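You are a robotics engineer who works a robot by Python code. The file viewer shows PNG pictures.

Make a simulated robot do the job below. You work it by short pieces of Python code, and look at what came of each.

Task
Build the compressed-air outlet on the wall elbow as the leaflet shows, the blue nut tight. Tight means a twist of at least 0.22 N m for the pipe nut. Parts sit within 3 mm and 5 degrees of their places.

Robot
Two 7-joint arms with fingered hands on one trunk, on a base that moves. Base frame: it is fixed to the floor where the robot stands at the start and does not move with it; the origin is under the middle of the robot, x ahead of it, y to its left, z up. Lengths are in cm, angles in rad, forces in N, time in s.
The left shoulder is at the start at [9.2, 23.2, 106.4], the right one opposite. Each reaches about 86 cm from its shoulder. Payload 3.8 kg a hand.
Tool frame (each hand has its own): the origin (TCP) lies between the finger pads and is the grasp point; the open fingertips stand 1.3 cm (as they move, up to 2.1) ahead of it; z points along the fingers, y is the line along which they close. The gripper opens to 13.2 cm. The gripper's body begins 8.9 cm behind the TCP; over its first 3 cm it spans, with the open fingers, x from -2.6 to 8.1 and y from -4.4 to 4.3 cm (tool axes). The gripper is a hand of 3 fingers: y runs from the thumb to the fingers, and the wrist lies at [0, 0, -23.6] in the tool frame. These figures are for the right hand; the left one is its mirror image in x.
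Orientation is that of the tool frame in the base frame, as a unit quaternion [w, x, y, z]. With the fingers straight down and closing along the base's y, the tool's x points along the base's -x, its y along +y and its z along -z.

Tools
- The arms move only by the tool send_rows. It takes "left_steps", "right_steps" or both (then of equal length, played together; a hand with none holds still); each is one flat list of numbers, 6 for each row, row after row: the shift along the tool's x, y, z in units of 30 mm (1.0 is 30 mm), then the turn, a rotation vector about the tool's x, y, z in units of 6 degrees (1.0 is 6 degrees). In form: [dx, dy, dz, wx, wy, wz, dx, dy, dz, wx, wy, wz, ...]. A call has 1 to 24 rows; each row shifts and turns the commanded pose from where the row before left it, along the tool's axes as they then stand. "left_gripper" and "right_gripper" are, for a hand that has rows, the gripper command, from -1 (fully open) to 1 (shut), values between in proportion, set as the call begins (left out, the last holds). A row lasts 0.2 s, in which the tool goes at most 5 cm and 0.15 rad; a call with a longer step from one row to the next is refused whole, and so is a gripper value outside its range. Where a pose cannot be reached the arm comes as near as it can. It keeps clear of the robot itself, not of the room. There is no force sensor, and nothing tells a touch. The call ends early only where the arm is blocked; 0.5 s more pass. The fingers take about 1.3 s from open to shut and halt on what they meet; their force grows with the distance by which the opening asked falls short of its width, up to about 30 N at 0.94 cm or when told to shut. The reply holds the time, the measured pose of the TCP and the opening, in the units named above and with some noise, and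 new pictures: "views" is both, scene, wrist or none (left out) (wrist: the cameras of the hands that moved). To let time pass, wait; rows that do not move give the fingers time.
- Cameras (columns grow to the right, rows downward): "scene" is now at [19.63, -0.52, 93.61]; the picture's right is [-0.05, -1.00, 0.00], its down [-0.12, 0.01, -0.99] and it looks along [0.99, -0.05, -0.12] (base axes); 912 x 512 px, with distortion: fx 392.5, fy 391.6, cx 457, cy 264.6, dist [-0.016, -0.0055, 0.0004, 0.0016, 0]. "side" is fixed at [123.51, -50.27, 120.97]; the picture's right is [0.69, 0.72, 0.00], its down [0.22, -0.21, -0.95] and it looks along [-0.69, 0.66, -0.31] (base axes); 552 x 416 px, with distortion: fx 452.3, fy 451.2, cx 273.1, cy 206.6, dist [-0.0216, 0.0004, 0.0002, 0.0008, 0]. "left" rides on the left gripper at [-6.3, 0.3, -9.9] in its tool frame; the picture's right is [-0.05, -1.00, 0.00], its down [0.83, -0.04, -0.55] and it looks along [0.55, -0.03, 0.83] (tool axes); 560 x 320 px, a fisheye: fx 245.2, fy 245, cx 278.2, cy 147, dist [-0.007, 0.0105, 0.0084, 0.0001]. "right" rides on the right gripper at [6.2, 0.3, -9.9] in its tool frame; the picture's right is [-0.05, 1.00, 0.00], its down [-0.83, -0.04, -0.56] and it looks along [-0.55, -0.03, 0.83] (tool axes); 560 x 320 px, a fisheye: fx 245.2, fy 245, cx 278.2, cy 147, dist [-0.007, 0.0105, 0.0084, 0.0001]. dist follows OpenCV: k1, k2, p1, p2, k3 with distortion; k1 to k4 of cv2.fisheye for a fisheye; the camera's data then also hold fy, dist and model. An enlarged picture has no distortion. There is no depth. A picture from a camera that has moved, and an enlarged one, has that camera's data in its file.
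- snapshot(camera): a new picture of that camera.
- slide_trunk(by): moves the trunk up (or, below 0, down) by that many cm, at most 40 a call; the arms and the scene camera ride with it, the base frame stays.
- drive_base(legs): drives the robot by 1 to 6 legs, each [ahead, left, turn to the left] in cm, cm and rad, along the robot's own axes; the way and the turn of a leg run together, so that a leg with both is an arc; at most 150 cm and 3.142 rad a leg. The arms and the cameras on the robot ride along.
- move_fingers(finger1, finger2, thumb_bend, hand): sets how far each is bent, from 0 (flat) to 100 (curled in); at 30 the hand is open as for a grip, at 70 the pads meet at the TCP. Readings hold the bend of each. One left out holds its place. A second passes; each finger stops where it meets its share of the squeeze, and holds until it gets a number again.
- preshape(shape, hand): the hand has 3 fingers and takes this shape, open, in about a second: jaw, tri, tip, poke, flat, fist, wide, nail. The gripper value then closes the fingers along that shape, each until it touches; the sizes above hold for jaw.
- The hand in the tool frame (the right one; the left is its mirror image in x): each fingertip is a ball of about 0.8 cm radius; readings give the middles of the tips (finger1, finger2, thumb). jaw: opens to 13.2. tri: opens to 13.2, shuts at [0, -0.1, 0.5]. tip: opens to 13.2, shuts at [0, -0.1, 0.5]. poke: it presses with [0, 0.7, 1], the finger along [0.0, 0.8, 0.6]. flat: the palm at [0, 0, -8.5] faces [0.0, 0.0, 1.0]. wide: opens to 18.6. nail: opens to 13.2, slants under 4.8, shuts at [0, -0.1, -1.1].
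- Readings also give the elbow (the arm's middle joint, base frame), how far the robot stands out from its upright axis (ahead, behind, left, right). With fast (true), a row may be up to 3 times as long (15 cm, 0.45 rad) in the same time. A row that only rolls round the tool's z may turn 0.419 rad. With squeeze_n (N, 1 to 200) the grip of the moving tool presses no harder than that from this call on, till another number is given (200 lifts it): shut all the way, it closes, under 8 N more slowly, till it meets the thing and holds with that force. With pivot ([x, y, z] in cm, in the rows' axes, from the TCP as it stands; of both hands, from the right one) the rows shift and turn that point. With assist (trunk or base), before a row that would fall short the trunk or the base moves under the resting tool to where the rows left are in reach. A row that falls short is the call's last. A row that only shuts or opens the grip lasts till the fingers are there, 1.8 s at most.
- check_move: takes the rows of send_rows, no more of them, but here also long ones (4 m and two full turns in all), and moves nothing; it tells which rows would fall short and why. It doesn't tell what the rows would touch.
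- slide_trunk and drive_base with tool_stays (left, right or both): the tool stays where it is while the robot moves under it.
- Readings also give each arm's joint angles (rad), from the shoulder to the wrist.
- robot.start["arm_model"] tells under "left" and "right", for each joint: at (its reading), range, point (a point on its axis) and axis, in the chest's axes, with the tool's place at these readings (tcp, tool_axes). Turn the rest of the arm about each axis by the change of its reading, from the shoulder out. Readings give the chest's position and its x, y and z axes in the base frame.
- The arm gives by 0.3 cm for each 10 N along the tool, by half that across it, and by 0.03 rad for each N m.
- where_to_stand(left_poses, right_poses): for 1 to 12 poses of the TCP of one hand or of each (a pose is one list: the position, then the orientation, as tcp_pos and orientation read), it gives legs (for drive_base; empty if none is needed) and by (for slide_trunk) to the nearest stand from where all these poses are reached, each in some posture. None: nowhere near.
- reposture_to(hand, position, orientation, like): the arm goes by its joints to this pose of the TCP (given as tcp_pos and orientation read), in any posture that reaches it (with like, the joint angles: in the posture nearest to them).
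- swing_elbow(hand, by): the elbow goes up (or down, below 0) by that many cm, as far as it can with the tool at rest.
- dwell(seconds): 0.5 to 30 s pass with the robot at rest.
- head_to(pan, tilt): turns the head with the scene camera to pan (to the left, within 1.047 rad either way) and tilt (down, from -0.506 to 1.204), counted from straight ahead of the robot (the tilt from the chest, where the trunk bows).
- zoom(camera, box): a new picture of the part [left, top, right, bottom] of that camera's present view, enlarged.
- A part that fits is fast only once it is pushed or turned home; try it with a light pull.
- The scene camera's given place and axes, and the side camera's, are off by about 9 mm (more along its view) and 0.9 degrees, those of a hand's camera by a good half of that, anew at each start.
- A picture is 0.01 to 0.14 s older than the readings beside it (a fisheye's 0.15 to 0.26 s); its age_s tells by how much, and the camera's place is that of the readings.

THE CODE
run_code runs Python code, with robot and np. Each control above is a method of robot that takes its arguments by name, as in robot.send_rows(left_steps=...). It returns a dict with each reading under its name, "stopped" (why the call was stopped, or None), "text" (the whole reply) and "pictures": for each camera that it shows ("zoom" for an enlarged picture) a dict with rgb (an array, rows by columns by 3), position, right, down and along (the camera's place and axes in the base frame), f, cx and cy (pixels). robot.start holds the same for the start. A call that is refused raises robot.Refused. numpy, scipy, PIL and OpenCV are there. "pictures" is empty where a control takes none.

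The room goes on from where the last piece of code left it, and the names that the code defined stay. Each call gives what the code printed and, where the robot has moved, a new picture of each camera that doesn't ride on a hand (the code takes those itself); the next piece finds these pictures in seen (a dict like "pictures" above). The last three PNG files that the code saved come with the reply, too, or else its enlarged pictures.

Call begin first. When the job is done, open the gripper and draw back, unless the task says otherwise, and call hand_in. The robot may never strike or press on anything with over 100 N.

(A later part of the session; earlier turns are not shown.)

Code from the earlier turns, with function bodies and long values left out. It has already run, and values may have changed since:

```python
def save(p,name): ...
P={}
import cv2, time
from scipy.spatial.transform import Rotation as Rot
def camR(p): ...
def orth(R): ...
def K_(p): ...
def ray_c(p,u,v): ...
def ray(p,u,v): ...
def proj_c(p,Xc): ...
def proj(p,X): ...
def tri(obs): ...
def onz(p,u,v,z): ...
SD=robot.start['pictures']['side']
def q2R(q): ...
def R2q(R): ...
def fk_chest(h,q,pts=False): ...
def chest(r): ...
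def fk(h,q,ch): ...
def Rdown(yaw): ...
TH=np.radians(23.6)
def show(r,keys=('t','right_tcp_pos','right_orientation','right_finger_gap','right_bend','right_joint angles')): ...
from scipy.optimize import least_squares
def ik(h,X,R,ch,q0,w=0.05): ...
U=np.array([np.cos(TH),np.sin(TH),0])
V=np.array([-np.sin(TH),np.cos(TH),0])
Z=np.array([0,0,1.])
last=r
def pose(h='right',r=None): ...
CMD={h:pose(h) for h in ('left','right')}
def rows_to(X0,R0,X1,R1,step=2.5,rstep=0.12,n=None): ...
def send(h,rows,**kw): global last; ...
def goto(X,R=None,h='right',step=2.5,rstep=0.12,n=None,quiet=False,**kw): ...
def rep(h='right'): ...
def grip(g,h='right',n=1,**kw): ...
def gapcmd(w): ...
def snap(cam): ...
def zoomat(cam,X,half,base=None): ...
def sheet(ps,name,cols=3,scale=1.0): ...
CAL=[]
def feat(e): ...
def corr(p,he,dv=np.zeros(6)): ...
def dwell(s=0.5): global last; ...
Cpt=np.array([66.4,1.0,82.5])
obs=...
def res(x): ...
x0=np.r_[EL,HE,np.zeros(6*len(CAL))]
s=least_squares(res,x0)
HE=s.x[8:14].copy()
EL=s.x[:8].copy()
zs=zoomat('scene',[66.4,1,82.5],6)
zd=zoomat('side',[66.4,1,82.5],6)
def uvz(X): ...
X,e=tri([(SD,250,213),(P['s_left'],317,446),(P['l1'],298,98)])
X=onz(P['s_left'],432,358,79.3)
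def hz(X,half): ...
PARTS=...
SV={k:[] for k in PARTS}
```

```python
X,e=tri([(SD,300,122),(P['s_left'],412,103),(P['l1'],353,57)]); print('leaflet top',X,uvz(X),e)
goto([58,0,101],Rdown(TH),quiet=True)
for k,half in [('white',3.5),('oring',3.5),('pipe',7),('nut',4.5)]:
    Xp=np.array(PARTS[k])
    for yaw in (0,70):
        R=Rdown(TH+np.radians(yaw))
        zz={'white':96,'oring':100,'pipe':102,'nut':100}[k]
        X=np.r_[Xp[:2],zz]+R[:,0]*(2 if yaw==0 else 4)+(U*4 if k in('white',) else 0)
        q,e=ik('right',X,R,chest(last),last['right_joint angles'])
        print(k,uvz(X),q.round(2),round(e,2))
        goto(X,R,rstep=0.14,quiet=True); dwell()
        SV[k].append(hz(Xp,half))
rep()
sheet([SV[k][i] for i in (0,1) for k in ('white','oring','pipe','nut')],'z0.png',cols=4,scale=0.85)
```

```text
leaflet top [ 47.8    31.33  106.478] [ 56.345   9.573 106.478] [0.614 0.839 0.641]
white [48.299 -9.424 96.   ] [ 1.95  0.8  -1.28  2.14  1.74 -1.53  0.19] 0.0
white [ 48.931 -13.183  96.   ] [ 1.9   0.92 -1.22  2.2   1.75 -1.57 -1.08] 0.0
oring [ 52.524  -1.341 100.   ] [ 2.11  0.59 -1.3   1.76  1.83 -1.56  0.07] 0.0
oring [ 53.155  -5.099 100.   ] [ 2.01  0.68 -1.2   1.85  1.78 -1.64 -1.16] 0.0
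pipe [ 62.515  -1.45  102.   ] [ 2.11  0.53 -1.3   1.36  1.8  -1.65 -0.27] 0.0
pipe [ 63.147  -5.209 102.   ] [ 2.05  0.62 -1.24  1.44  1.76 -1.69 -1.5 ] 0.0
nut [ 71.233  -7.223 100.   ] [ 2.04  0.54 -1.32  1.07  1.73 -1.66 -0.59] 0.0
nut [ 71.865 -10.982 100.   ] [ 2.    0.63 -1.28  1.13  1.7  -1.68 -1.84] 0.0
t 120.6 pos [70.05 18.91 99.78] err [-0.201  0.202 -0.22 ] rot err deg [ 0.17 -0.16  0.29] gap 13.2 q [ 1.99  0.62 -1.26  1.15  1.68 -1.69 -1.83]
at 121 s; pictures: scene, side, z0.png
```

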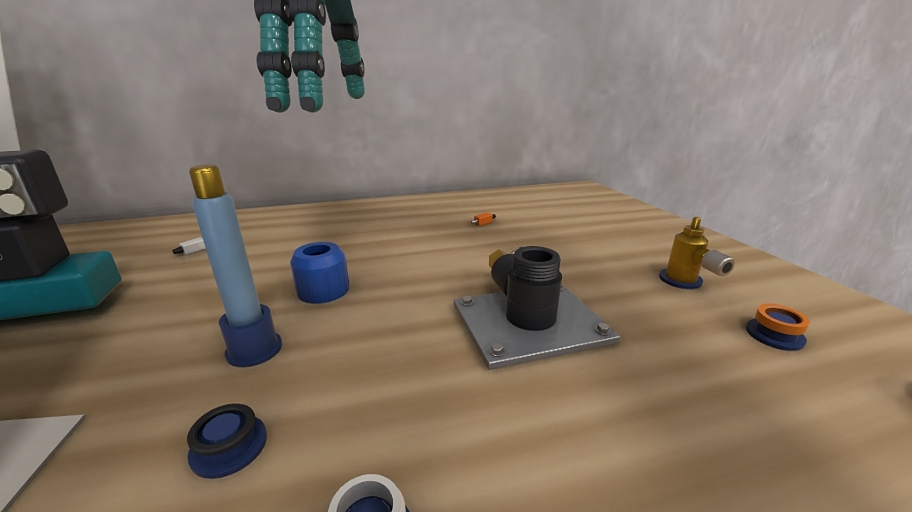

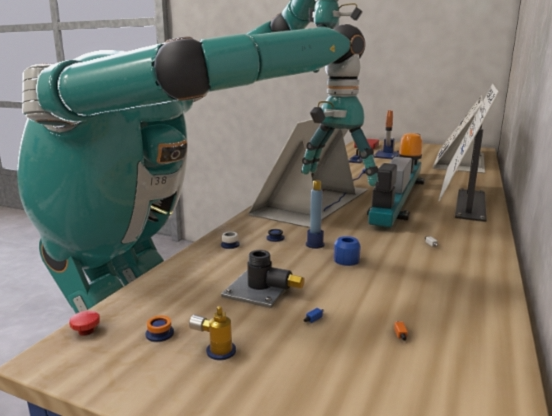

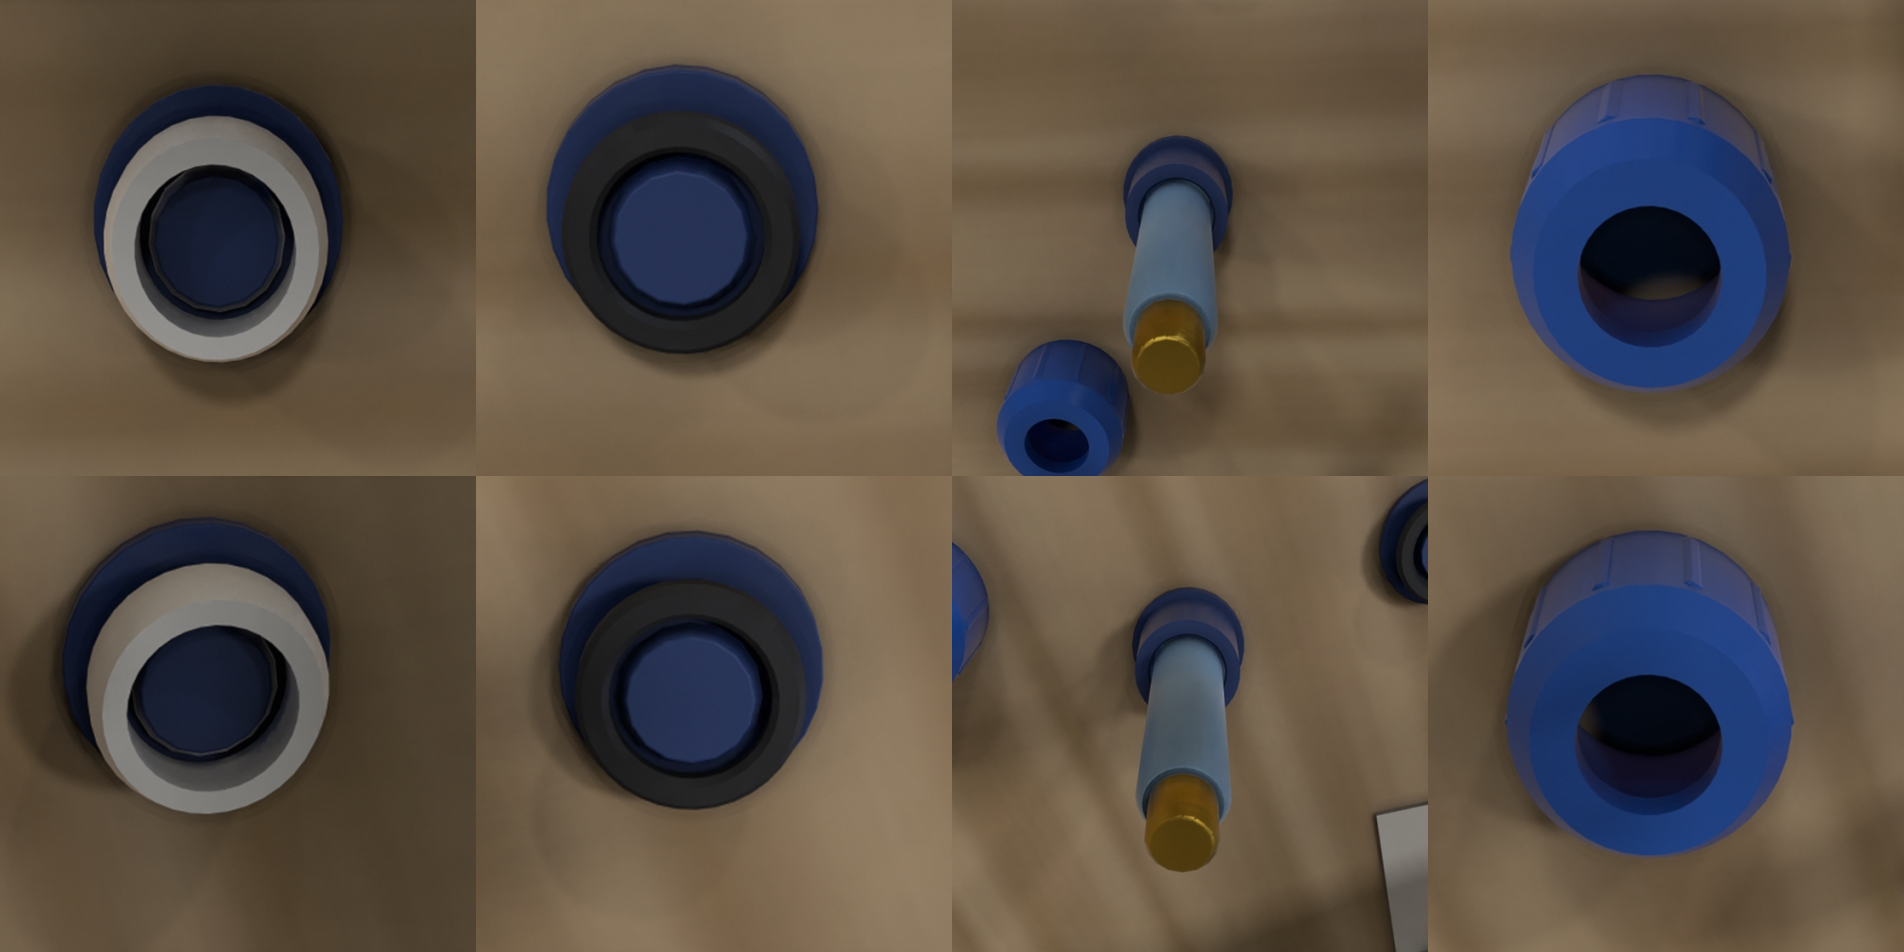

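```python
from scipy.ndimage import map_coordinates, gaussian_filter
def circ(c,r,n=72,axis=None,a=None):
    a=np.linspace(0,2*np.pi,n,endpoint=False) if a is None else a
    P_=np.stack([np.cos(a)*r,np.sin(a)*r,0*a],1)
    if axis is not None:
        ax=np.array(axis)/np.linalg.norm(axis); w=np.cross([0,0,1.],ax); s=np.linalg.norm(w)
        if s>1e-9: P_=P_@Rot.from_rotvec(w/s*np.arcsin(s)).as_matrix().T
    return np.array(c)+P_
def edges(p,c,r,w,n=72,axis=None,sel=None):
    im=gaussian_filter(p['rgb'].astype(float),(1,1,0)); im=np.sqrt(im+4)
    a=np.linspace(0,2*np.pi,n,endpoint=False)
    if sel:
        d=np.array(p['position'])-c; az=np.arctan2(d[1],d[0]); da=np.degrees(np.abs((a-az+np.pi)%(2*np.pi)-np.pi)); a=a[(da>=sel[0])&(da<=sel[1])]
    uv=proj(p,circ(c,r,axis=axis,a=a)); t=proj(p,circ(c,r,axis=axis,a=a+0.01))-uv; t/=np.linalg.norm(t,axis=1)[:,None]; nr=np.stack([t[:,1],-t[:,0]],1)
    s=np.arange(-w,w+.01,0.25); out=[]
    for k in range(len(a)):
        q=uv[k]+s[:,None]*nr[k]
        if q.min()<1 or q[:,0].max()>im.shape[1]-2 or q[:,1].max()>im.shape[0]-2: continue
        pr=np.stack([map_coordinates(im[...,ch],[q[:,1],q[:,0]],order=1) for ch in range(3)],1)
        g=np.linalg.norm(pr[4:]-pr[:-4],axis=1); j=np.argmax(g)
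        if g[j]>0.08 and 0<j<len(g)-1: out.append((a[k],q[j+2],nr[k]))
    return out
def fitc(views,c,r,ws=(8,5,3),sel=None,fix=(),axis=None,verbose=True):
    x=np.r_[c,r].astype(float); free=[i for i in range(4) if i not in fix]
    for w in ws:
        E=[edges(p,x[:3],x[3],w,axis=axis,sel=sel) for p in views]
        def f(y):
            xx=x.copy(); xx[free]=y; o=[]
            for p,e in zip(views,E):
                if not e: continue
                a=np.array([k[0] for k in e]); q=np.array([k[1] for k in e]); nr=np.array([k[2] for k in e])
                o.append(((proj(p,circ(xx[:3],xx[3],axis=axis,a=a))-q)*nr).sum(1))
            return np.concatenate(o)
        s=least_squares(f,x[free],loss='cauchy',f_scale=0.8); x[free]=s.x
    if verbose: print('  c',x[:3],'dia',round(2*x[3],3),'n',len(s.fun),'med',round(np.median(np.abs(s.fun)),2))
    return x
def draw(p,circles,axis=None):
    im=p['rgb'].copy()
    for x in circles:
        for q in proj(p,circ(x[:3],x[3],60,axis)): cv2.circle(im,(int(round(q[0])),int(round(q[1]))),1,(0,255,0),-1)
    return im
G={}
init=dict(valve=([(274,387),(284,375)],0.22),orange=([(252,313),(309,282)],1.35),white=([(253.5,294.7),(250.6,273)],1.3),oring=([(242,279),(253,262)],1.8),nut=([(260.6,324.7),(260,316.5)],1.33),pipe=([(254,428),(270.6,431.8)],0.7),red=([(256,305),(290,288)],2.1))
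for k,(uv,r0) in init.items():
    X,e=tri([(SV[k][i],*uv[i]) for i in (0,1)]); print(k,X,e)
    G[k]=fitc(SV[k],X,r0,ws=(12,6,3) if k not in('valve',) else (4,3))
print('orange outer'); G['orange_o']=fitc(SV['orange'],G['orange'][:3],1.8,sel=(95,180))
print('white outer'); G['white_o']=fitc(SV['white'],G['white'][:3]-[0,0,.3],1.8,sel=(95,180))
sheet([draw(SV[k][0],[G[j] for j in G if j.startswith(k)]) for k in init],'z0.png',cols=4,scale=0.8)
```

```text
valve [ 76.997 -16.193  87.829] [0.008 0.008]
  c [ 76.984 -16.176  87.861] dia 0.5 n 89 med 0.33
orange [ 66.97  -20.598  82.286] [0.005 0.005]
  c [ 66.967 -20.597  82.264] dia 2.667 n 144 med 0.49
white [46.24   9.716 82.565] [0.006 0.006]
  c [46.265  9.716 82.69 ] dia 2.654 n 143 med 0.44
oring [50.649 20.346 81.794] [0.064 0.064]
  c [50.712 20.432 81.665] dia 3.829 n 104 med 0.72
nut [70.138 22.617 84.544] [0.014 0.014]
  c [70.154 22.62  84.635] dia 2.776 n 142 med 0.49
pipe [59.708 24.129 95.931] [0.008 0.008]
  c [59.712 24.114 96.008] dia 1.537 n 122 med 0.61
red [ 58.254 -28.733  82.662] [0.027 0.027]
  c [ 58.222 -28.727  82.812] dia 4.409 n 112 med 0.99
orange outer
Traceback (most recent call last):
  File "code20", line 48, in <module>
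    print('orange outer'); G['orange_o']=fitc(SV['orange'],G['orange'][:3],1.8,sel=(95,180))
                                         ~~~~^^^^^^^^^^^^^^^^^^^^^^^^^^^^^^^^^^^^^^^^^^^^^^^
  File "code20", line 35, in fitc
    s=least_squares(f,x[free],loss='cauchy',f_scale=0.8); x[free]=s.x
  File "code20", line 34, in f
    return np.concatenate(o)
           ~~~~~~~~~~~~~~^^^
ValueError: need at least one array to concatenate
at 121 s; pictures: none, as the robot has not moved
```

```python
G['elbow']=fitc([corr(z,HE) for z in CAL],[EL[0],EL[1],EL[5]],1.35,ws=(8,4,3))
goto([66.4,1.0,106],Rdown(TH),rstep=0.14); dwell()
ZS={}; ZD={}
for k,half in [('elbow',4),('pipe',3),('nut',4),('valve',3),('orange',3),('oring',3)]:
    ZS[k]=zoomat('scene',G[k][:3],half)
for k in ['elbow','pipe','nut','valve','orange','oring','white','red']:
    ZD[k]=zoomat('side',G[k][:3],6)
sheet([draw(ZS[k],[G[k]]) for k in ZS],'z0.png',cols=2)
sheet([draw(ZD[k],[G[k]]) for k in ZD],'z1.png',cols=3)
```

```text
c [66.453  0.947 87.193] dia 2.613 n 471 med 0.78
t 122.8 pos [ 66.27   1.04 105.96] err [-0.13  0.04 -0.04] rot err deg [ 0.14 -0.09  0.3 ] gap 13.2 q [ 1.99  1.21 -1.21  1.79  1.88 -1.73 -0.51]
at 123 s; pictures: scene, side, z0.png, z1.png
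```

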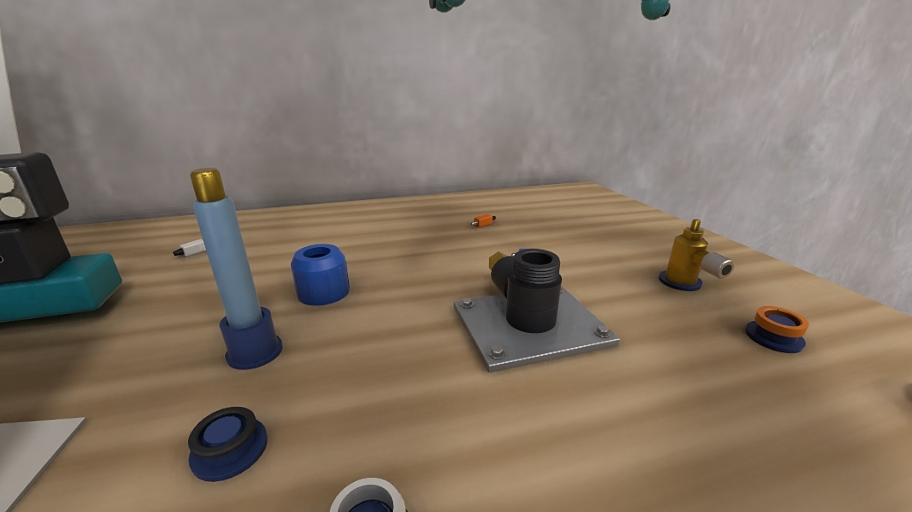

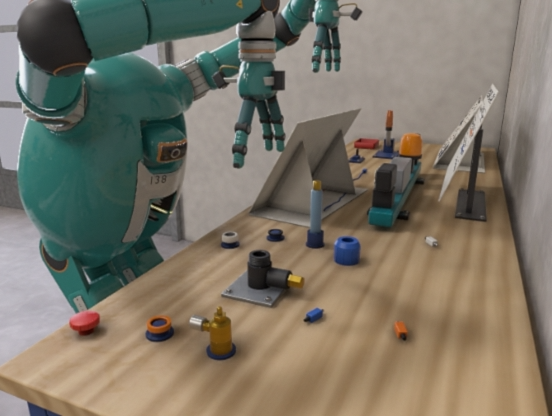

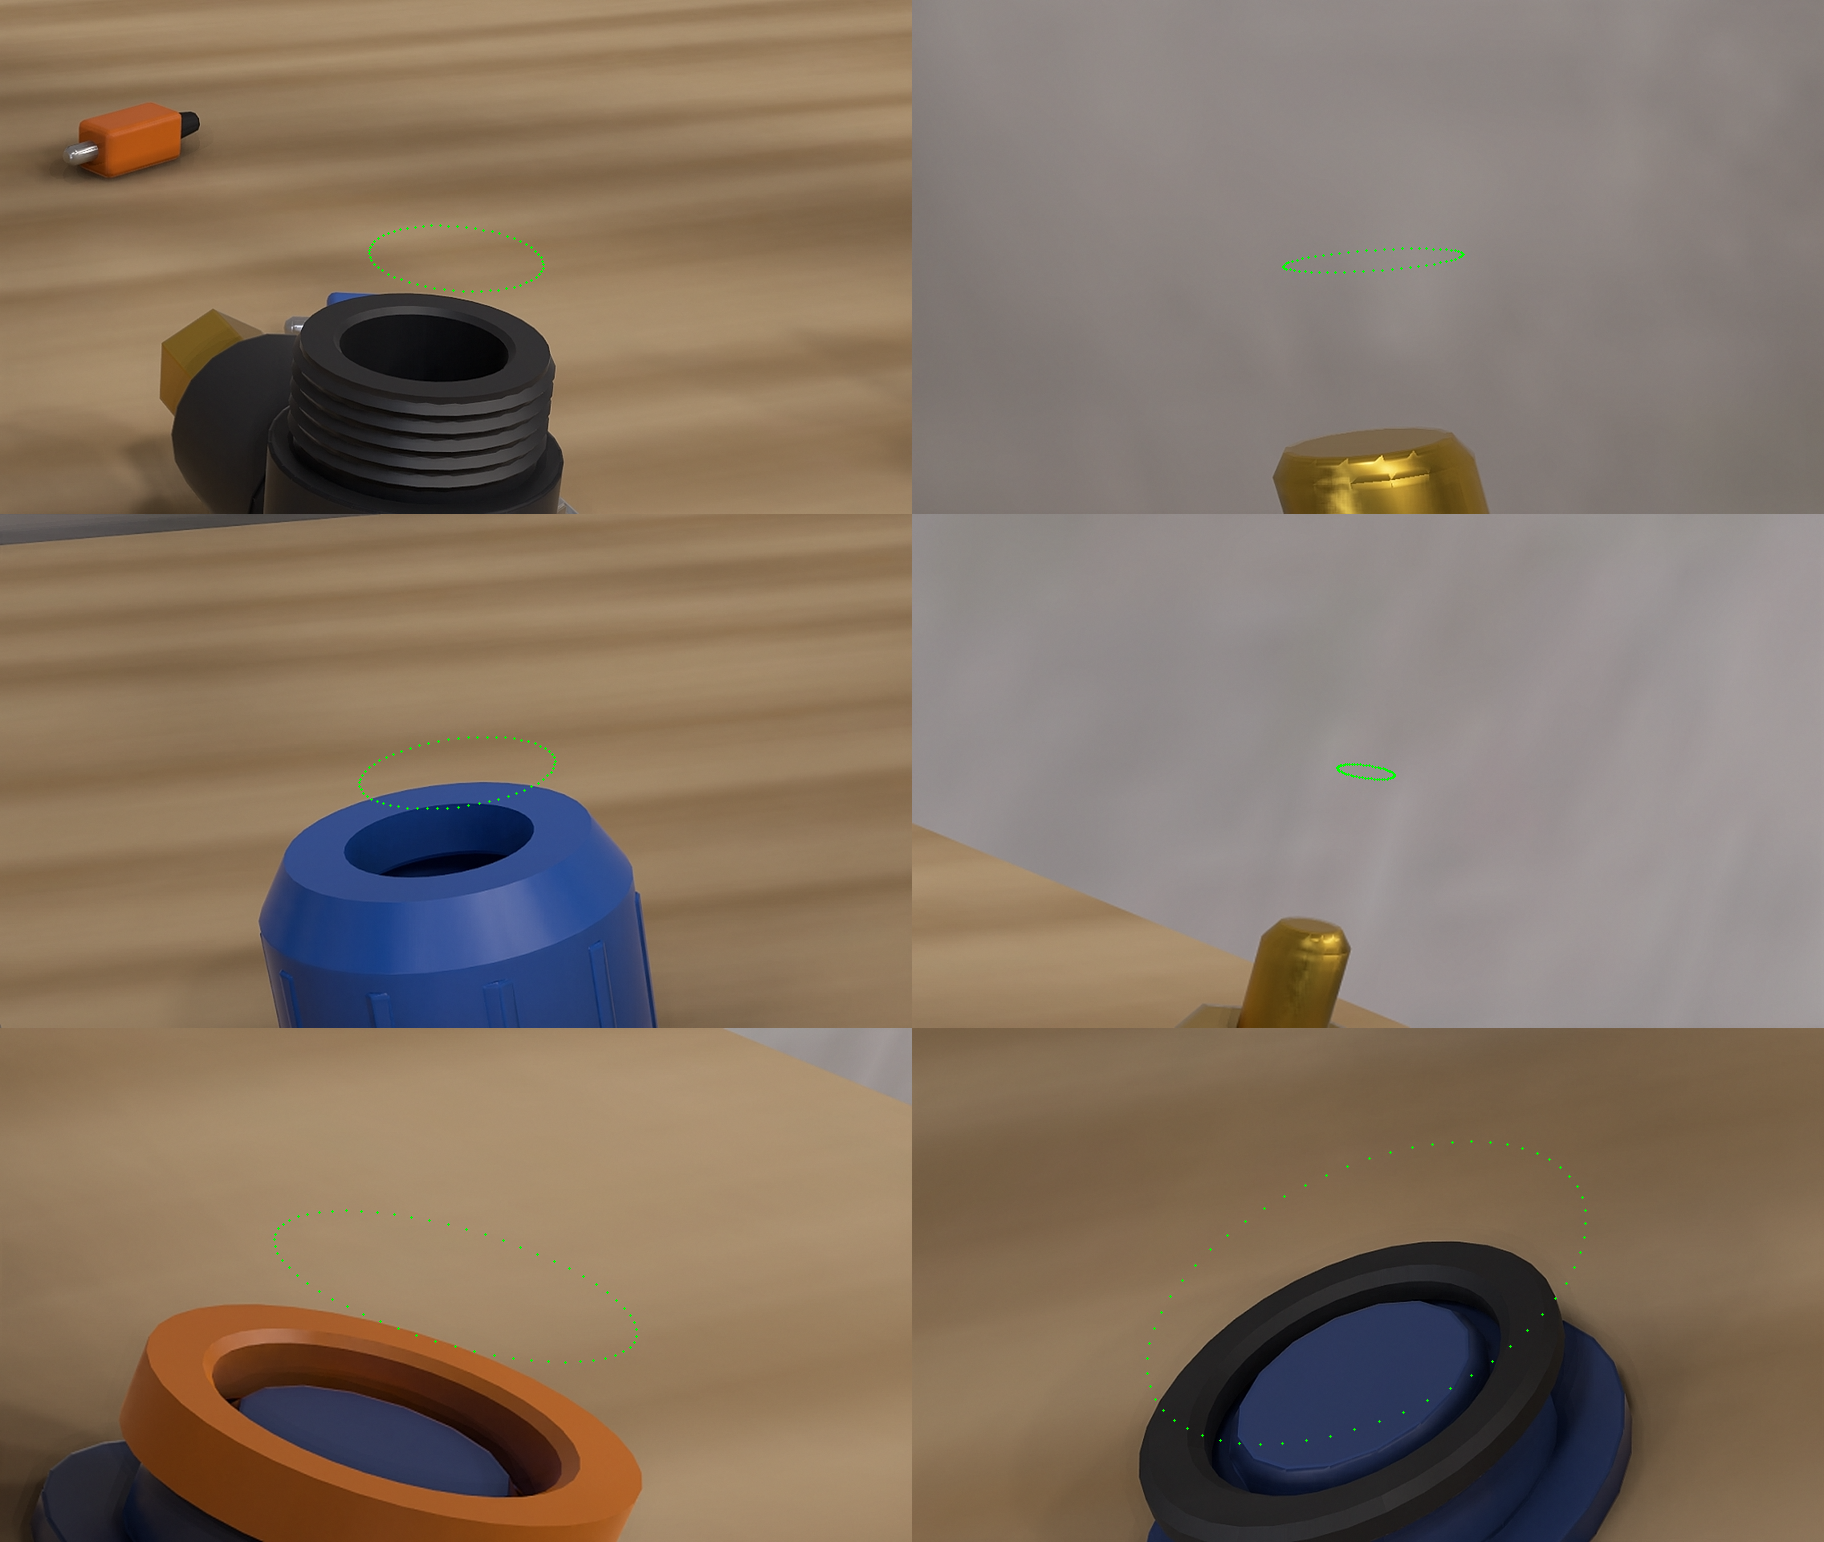

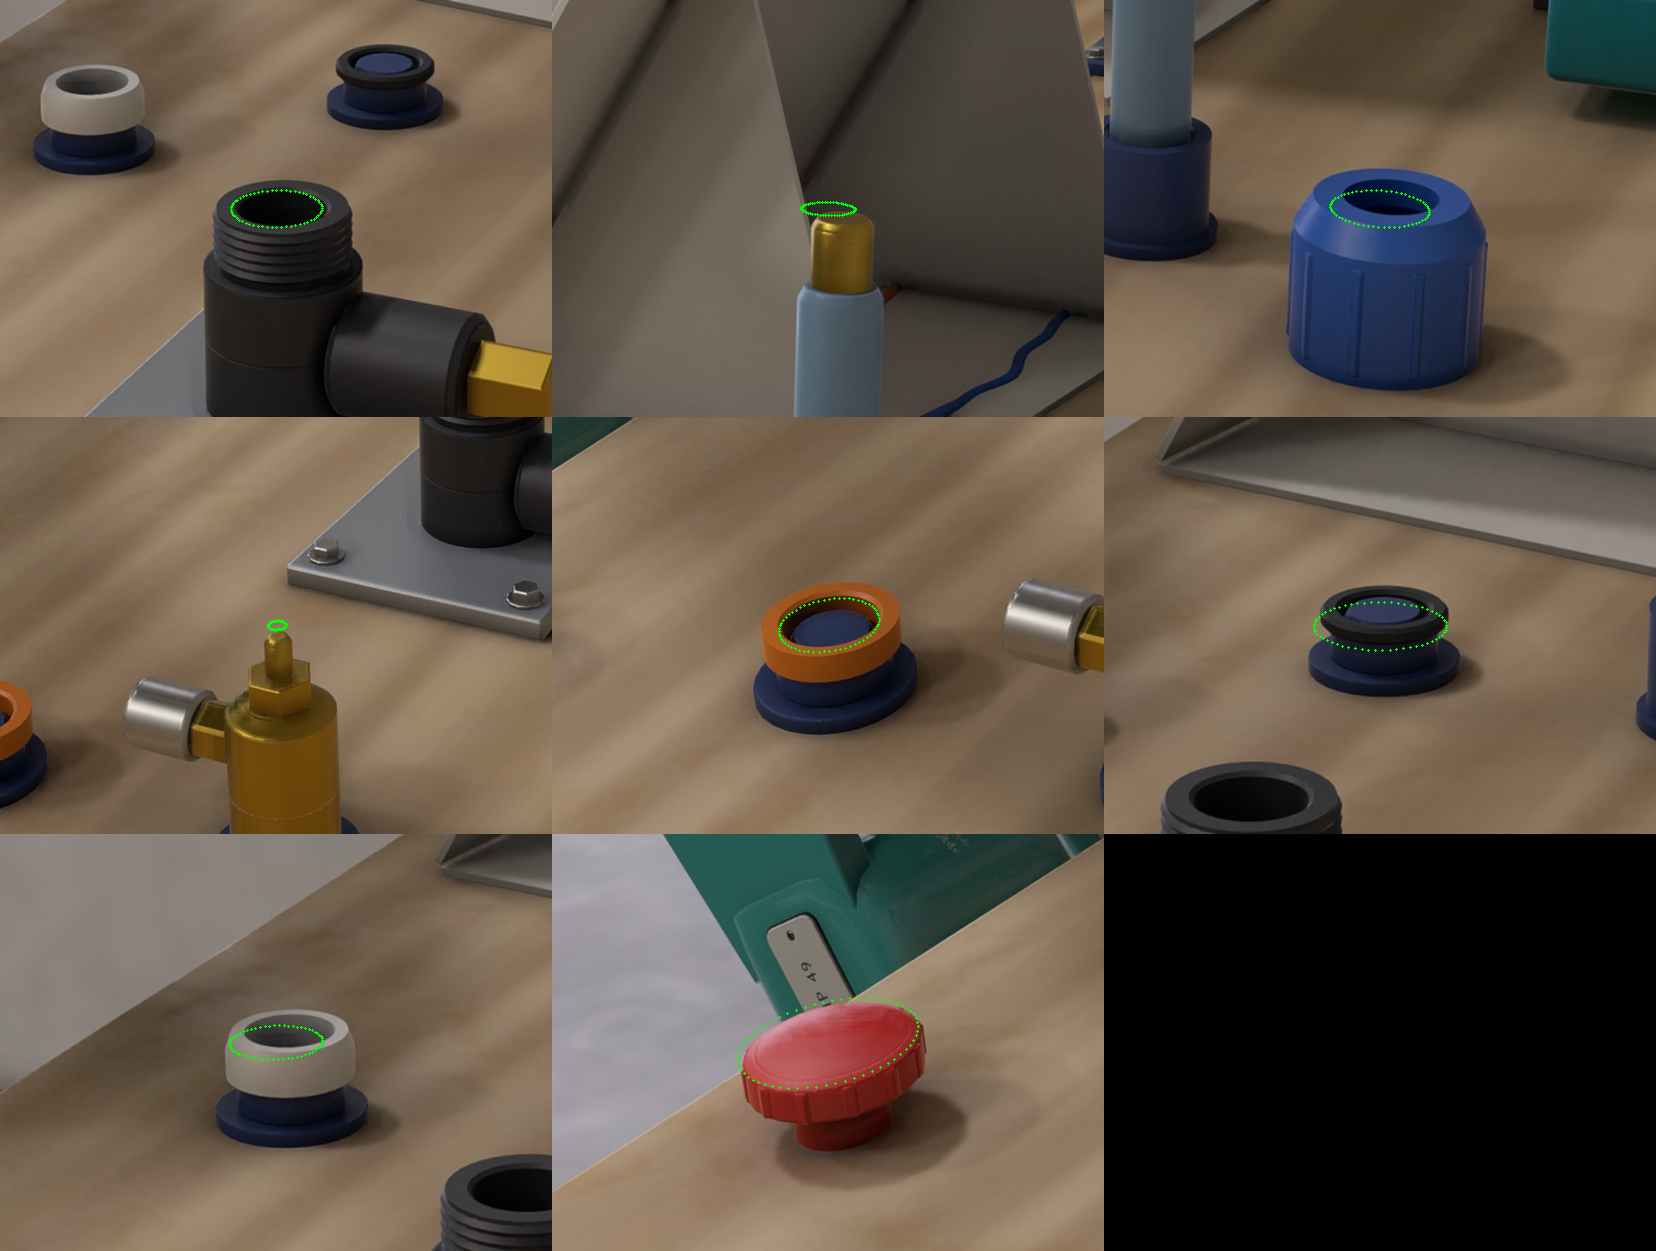

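```python
os_=dict(elbow=(423.5,344),pipe=(459,443),nut=(439,326),valve=(398,411),orange=(391.5,384),oring=(438,353))
od_=dict(elbow=(283,208),pipe=(291,218),nut=(286,197),valve=(278,217),orange=(279,202),oring=(280,188),white=(288.5,197))
G['oring'][2]=81.8
def calib(ZZ,oo):
    def f(h): return np.r_[h[:3]/1.0*0.05,h[3:]/0.016*0.05,np.concatenate([(proj(corr(ZZ[k],h),G[k][:3])[0]-uv)*np.linalg.norm(G[k][:3]-ZZ[k]['position'])/ZZ[k]['f'] for k,uv in oo.items()])]
    s=least_squares(f,np.zeros(6)); print(s.x[:3],np.degrees(s.x[3:])); print(s.fun[6:].reshape(-1,2).T); return s.x
HS=calib(ZS,os_); HD=calib(ZD,od_)
def sz(X,half): return corr(zoomat('scene',X,half),HS)
def dz(X,half): return corr(zoomat('side',X,half),HD)
def rect(p,c,w=4,z0=79,z1=90,ppc=50,grid=True):
    """picture on the upright plane through c that faces the camera"""
    d=np.array(c[:2])-p['position'][:2]; d/=np.linalg.norm(d); rt=np.array([d[1],-d[0],0])
    xs=np.arange(-w,w,1/ppc); zs=np.arange(z1,z0,-1/ppc); XX,ZZ=np.meshgrid(xs,zs)
    Pw=np.r_[c[:2],0]+XX.reshape(-1,1)*rt+ZZ.reshape(-1,1)*Z
    uv=proj(p,Pw).astype(np.float32).reshape(len(zs),len(xs),2)
    im=cv2.remap(p['rgb'],uv[...,0],uv[...,1],cv2.INTER_CUBIC)
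    if grid:
        for zz in range(int(np.ceil(z0)),int(z1)+1):
            y=int(round((z1-zz)*ppc)); im[min(y,len(zs)-1),::4]=(255,255,0); cv2.putText(im,str(zz),(2,y-2),0,0.45,(255,255,0),1)
        for xx in range(-int(w),int(w)+1):
            x=int(round((xx+w)*ppc)); im[::(2 if xx==0 else 6),min(x,len(xs)-1)]=(0,255,0)
    return im
ims=[rect(dz(np.r_[G[k][:2],84],6),G[k],4,78.5,89) for k in ['elbow','nut','valve','pipe']]
ims+=[rect(dz(np.r_[G[k][:2],82],6),G[k],4,78.5,84) for k in ['oring','orange','white','red']]
sheet(ims,'z0.png',cols=4)
save(dict(rgb=rect(sz(np.r_[G['pipe'][:2],88],12),G['pipe'],4,79,97.5)),'z1.png')
```

```text
[ 0.894 -1.585 -0.53 ] [-0.383 -0.719 -0.007]
[[-0.08  -0.093  0.15   0.072 -0.122  0.095]
 [ 0.042 -0.284  0.328 -0.245  0.181  0.004]]
[ 0.238 -1.324 -0.271] [-0.864 -0.318 -0.543]
[[-0.041 -0.076 -0.127  0.012  0.089  0.184 -0.043]
 [-0.001 -0.37   0.327 -0.105  0.073  0.131 -0.061]]
at 123 s; pictures: z0.png, z1.png
```

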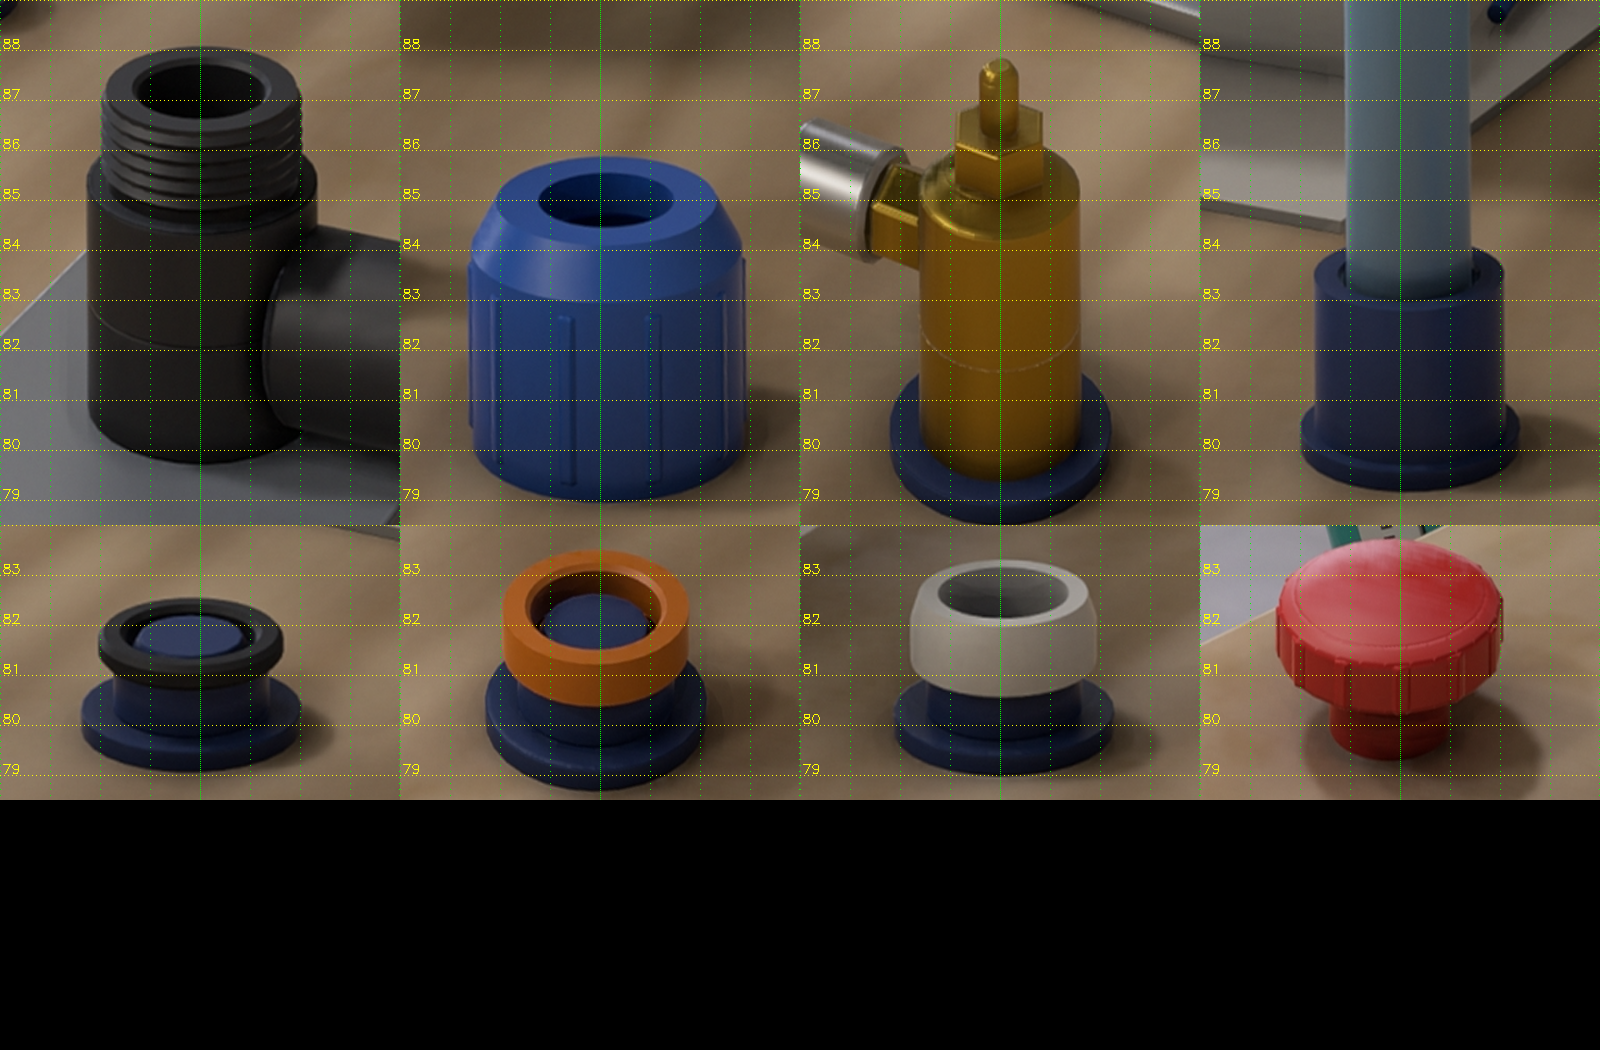

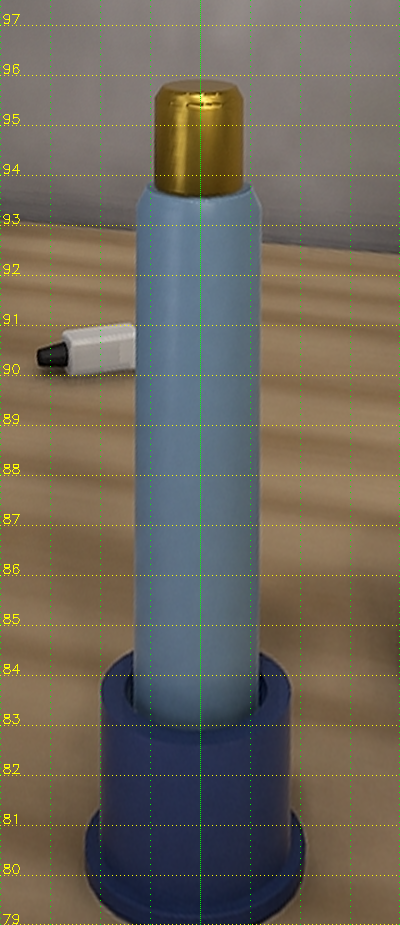

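```python
keys=['pipe','nut','valve','orange','oring','white']
hv={k:[(p,proj(p,fitc([p],G[k][:3],G[k][3],ws=(4,3),fix=(2,),verbose=False)[:3])[0]) for p in SV[k]] for k in keys}
hv['oring']=[(p,proj(p,fitc([p],G['oring'][:3],1.33,ws=(6,3),fix=(2,))[:3])[0]) for p in SV['oring']]
def cmres(p,X,uv): return (proj(p,X)[0]-uv)*np.linalg.norm(X-p['position'])/p['f']
def f(x):
    hs,hd=x[:6],x[6:12]; X=dict(zip(keys,x[12:].reshape(-1,3))); X['elbow']=np.array([66.445,0.965,87.16])
    o=[hs[:3],hs[3:]/.016,hd[:3],hd[3:]/.016]
    o+=[cmres(corr(ZS[k],hs),X[k],uv)/0.02 for k,uv in os_.items()]+[cmres(corr(ZD[k],hd),X[k],uv)/0.03 for k,uv in od_.items()]
    o+=[cmres(p,X[k],uv)/0.06 for k in keys for p,uv in hv[k]]
    return np.concatenate(o)
s=least_squares(f,np.r_[HS,HD,np.concatenate([G[k][:3] for k in keys])]); print(s.cost,len(s.fun))
HS,HD=s.x[:6],s.x[6:12]; print(HS,HD)
for k,X in zip(keys,s.x[12:].reshape(-1,3)): print(k,X,X-G[k][:3]); G[k][:3]=X
G['elbow'][:3]=[66.445,0.965,87.16]
def settle(X,R=None,h='right',tol=0.03,it=4,mask=(1,1,1),rot=True,quiet=False):
    X=np.array(X,float); R=CMD[h][1] if R is None else R
    for i in range(it):
        Xm,Rm=pose(h); e=(X-Xm)*np.array(mask); w=Rot.from_matrix(R@Rm.T).as_rotvec()*rot
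        if np.abs(e).max()<tol and np.abs(w).max()<0.004: break
        Xc,Rc=CMD[h]; goto(Xc+e,Rot.from_rotvec(w).as_matrix()@Rc,h,n=1,quiet=True)
    Xm,Rm=pose(h)
    if not quiet: print('settled',i,Xm,'err',Xm-X,'rot',np.degrees(Rot.from_matrix(Rm@R.T).as_rotvec()).round(2),'cmd-meas',CMD[h][0]-Xm)
R0=Rdown(TH)
grip(gapcmd(5.5))
Xg=np.r_[G['pipe'][:2],100]-R0[:,1]*0.15
goto(Xg,R0)
for i in range(3): settle(Xg,R0,it=1)
```

```text
c [50.698 20.398 81.8  ] dia 2.737 n 40 med 0.63
  c [50.708 20.42  81.8  ] dia 2.656 n 70 med 0.23
21.49144416253483 62
[ 0.465 -1.328 -0.361 -0.001 -0.002 -0.   ] [ 0.171 -0.625  0.112 -0.008 -0.005 -0.005]
pipe [59.791 24.183 95.592] [ 0.079  0.069 -0.416]
nut [70.147 22.608 84.95 ] [-0.007 -0.012  0.315]
valve [ 76.999 -16.228  87.656] [ 0.014 -0.051 -0.205]
orange [ 66.939 -20.616  82.369] [-0.028 -0.02   0.105]
oring [50.593 20.314 82.039] [-0.12  -0.118  0.239]
white [46.287  9.75  82.745] [0.022 0.034 0.055]
gap 4.84 tips [[1.26, 3.13, 0.47], [-1.2, 3.07, 0.58], [-0.08, -3.25, 0.37]] bend [56.0, 56.0, 55.0]
t 127.8 pos [59.44 24.15 99.92] err [-0.411  0.104 -0.08 ] rot err deg [ 0.14 -0.09  0.41] gap 5.46 q [ 2.09  0.52 -1.34  1.31  1.79 -1.61 -0.32]
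settled 0 [60.03 23.95 99.92] err [ 0.179 -0.096 -0.08 ] rot [ 0.14 -0.09 -0.17] cmd-meas [ 0.231 -0.008  0.16 ]
settled 0 [ 59.88  24.09 100.03] err [0.029 0.044 0.03 ] rot [-0.45  0.49 -0.28] cmd-meas [ 0.202 -0.052  0.13 ]
settled 0 [ 59.85  24.1  100.02] err [-0.001  0.054  0.02 ] rot [0.   0.   0.41] cmd-meas [ 0.202 -0.107  0.11 ]
at 130 s; pictures: scene, side
```

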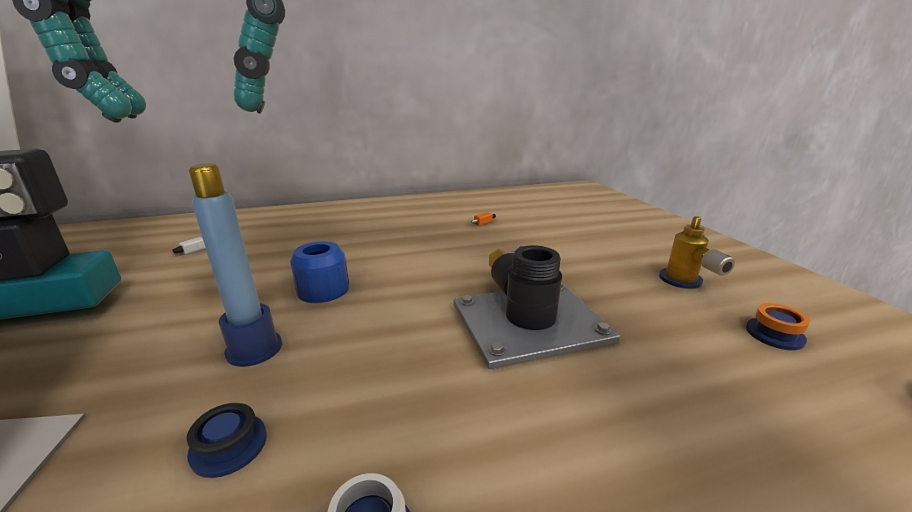

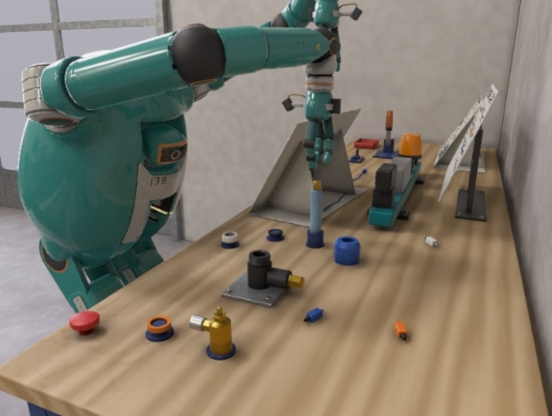

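```python
Xg=np.r_[G['pipe'][:2],92.0]-R0[:,1]*0.15
goto(CMD['right'][0]+[0,0,-8],step=1.5); settle(Xg,R0)
a=sz(Xg+[0,0,2],8); b=dz(Xg+[0,0,4],10); c=hz(Xg,5)
def tips(h='right'):
    X,R=pose(h); return np.array(last[h+'_fingertips'])@R.T+X
def drawtips(p,h='right'):
    im=p['rgb'].copy()
    for t in tips(h):
        q=proj(p,t)[0]; rr=p['f']*0.8/((t-p['position'])@p['along']); cv2.circle(im,(int(q[0]),int(q[1])),int(rr),(255,255,0),1)
    return im
sheet([drawtips(a),drawtips(b),drawtips(c)],'z0.png',cols=2)
```

```text
t 132.4 pos [59.97 24.25 92.09] err [-0.082  0.257 -0.04 ] rot err deg [-0.05  0.22  0.26] gap 5.46 q [ 1.98  0.49 -1.41  1.35  1.7  -1.49 -0.31]
settled 3 [59.85 24.03 91.95] err [-0.001 -0.016 -0.05 ] rot [ 0.14 -0.09 -0.28] cmd-meas [ 0.125 -0.093  0.13 ]
at 134 s; pictures: scene, side, z0.png
```

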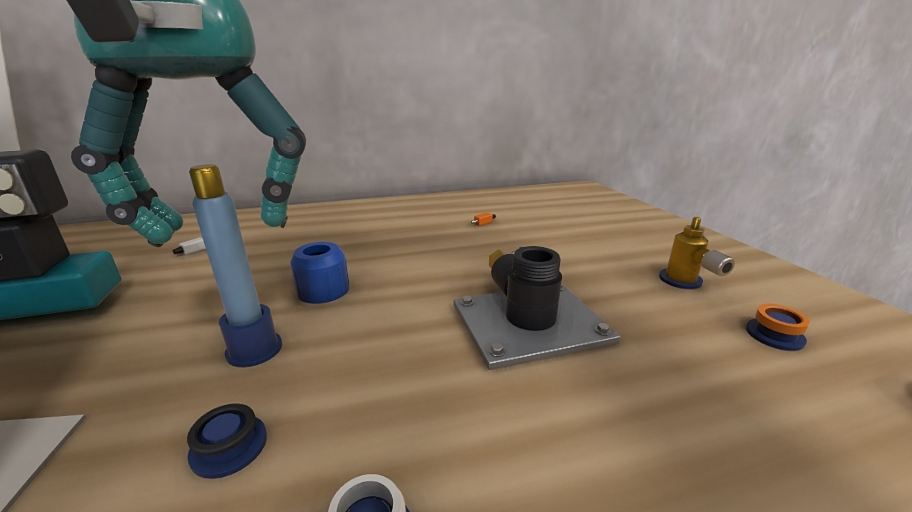

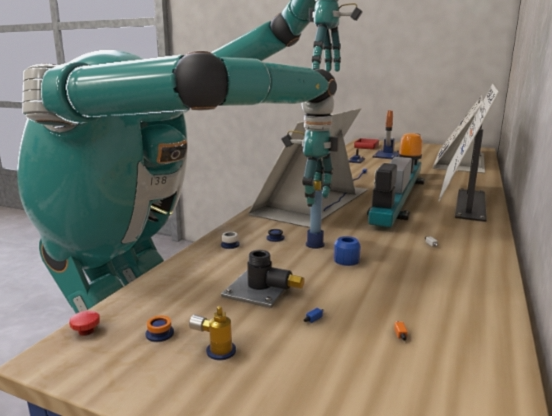

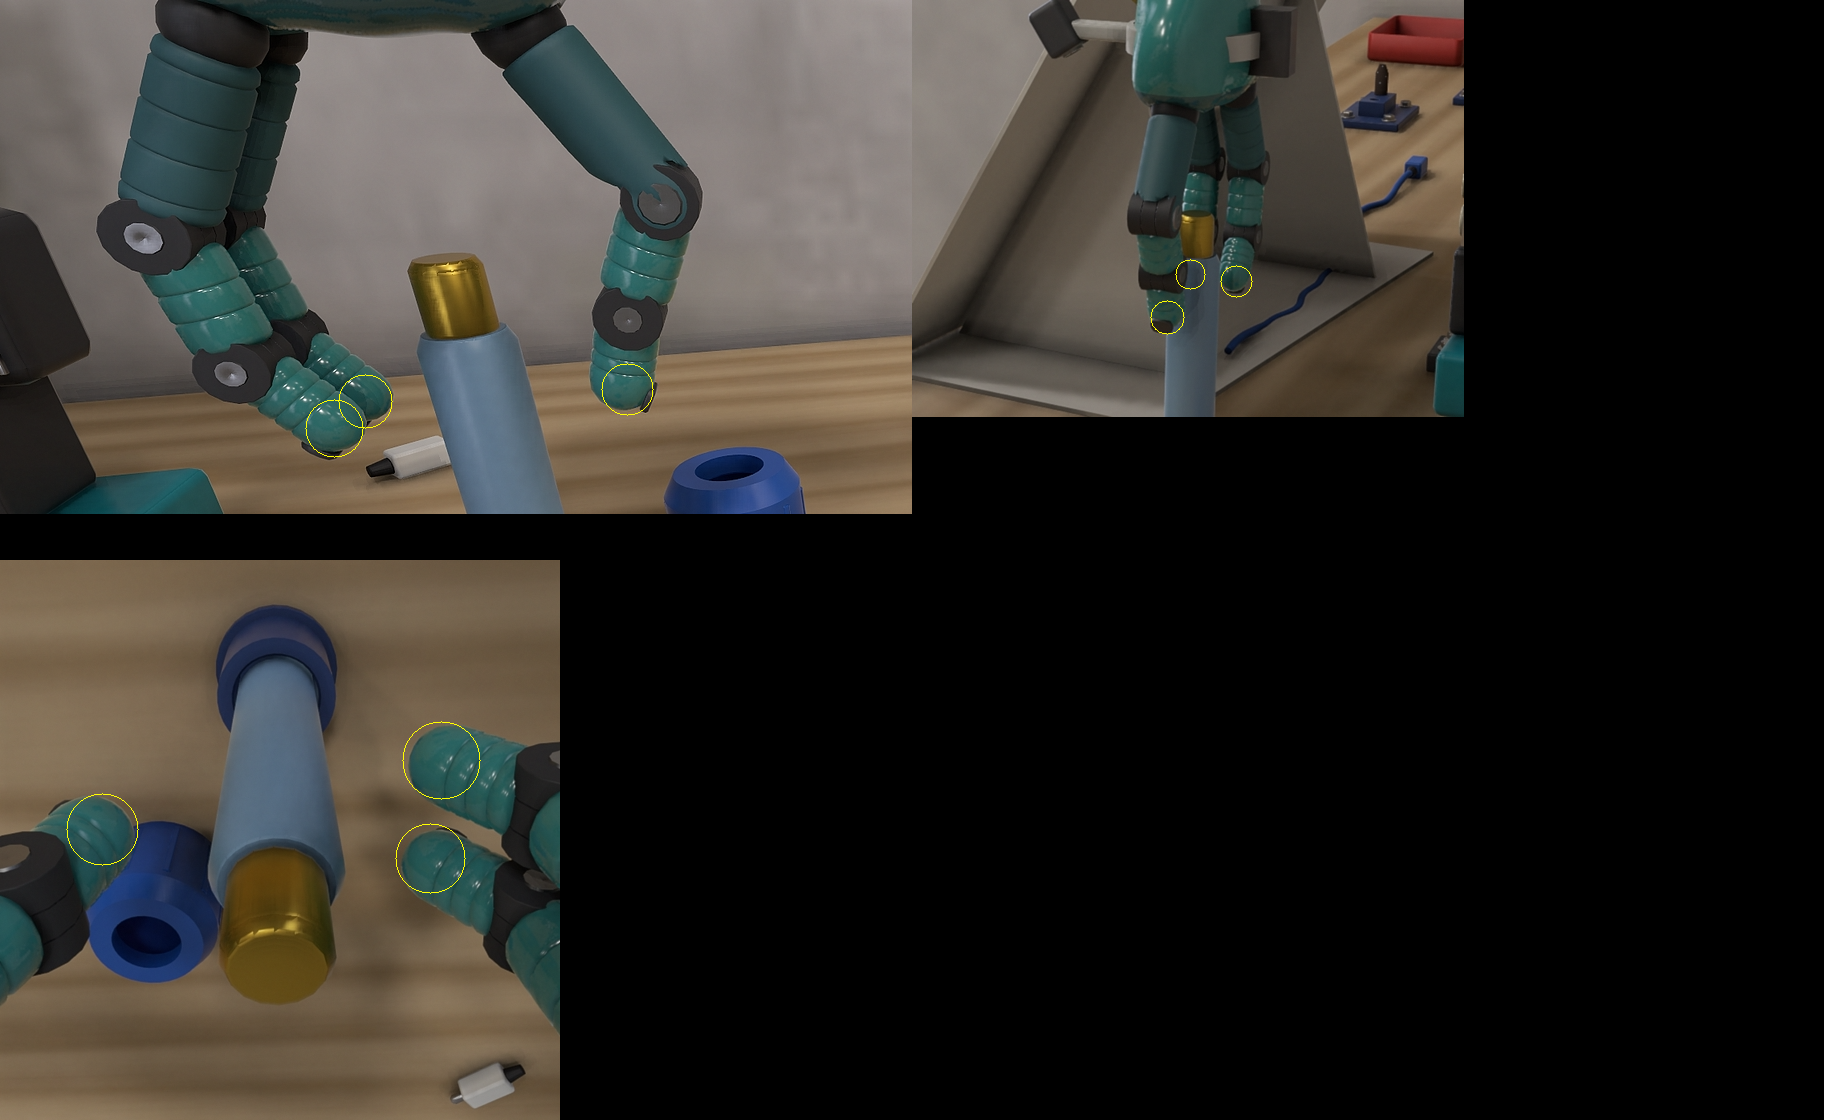

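```python
grip(gapcmd(3.0),n=2)
grip(1,n=4,squeeze_n=20); rep()
Xgrasp=pose()[0]
a0=sz([59.8,24.2,88],11)
goto(CMD['right'][0]+[0,0,2],step=0.5)
goto(CMD['right'][0]+[0,0,3.5],step=0.8)
a=sz([59.8,24.2,91],12); b=dz([59.8,24.2,91],12)
sheet([rect(a0,G['pipe'],4,79,103,36),rect(a,G['pipe'],4,79,103,36),rect(b,G['pipe'],4,79,103,36)],'z0.png')
```

```text
gap 3.06 tips [[1.18, 2.33, 0.4], [-1.18, 2.19, 0.57], [0.08, -2.52, 0.4]] bend [61.0, 61.0, 60.0]
gap 1.65 tips [[1.18, 1.37, 0.49], [-1.16, 1.57, 0.55], [0.04, -1.76, 0.43]] bend [66.0, 65.0, 64.0]
t 137.3 pos [59.83 24.04 91.95] err [-0.145  0.103 -0.13 ] rot err deg [ 0.16 -0.2   0.05] gap 1.65 q [ 1.98  0.49 -1.41  1.35  1.7  -1.49 -0.29]
t 138.6 pos [59.78 23.99 94.1 ] err [-0.195  0.053  0.02 ] rot err deg [ 0.16 -0.2   0.05] gap 1.58 q [ 2.    0.5  -1.38  1.35  1.71 -1.52 -0.3 ]
t 140.0 pos [59.83 23.91 97.6 ] err [-0.145 -0.027  0.02 ] rot err deg [ 0.16 -0.2   0.05] gap 1.58 q [ 2.05  0.51 -1.35  1.33  1.75 -1.58 -0.3 ]
at 140 s; pictures: scene, side, z0.png
```

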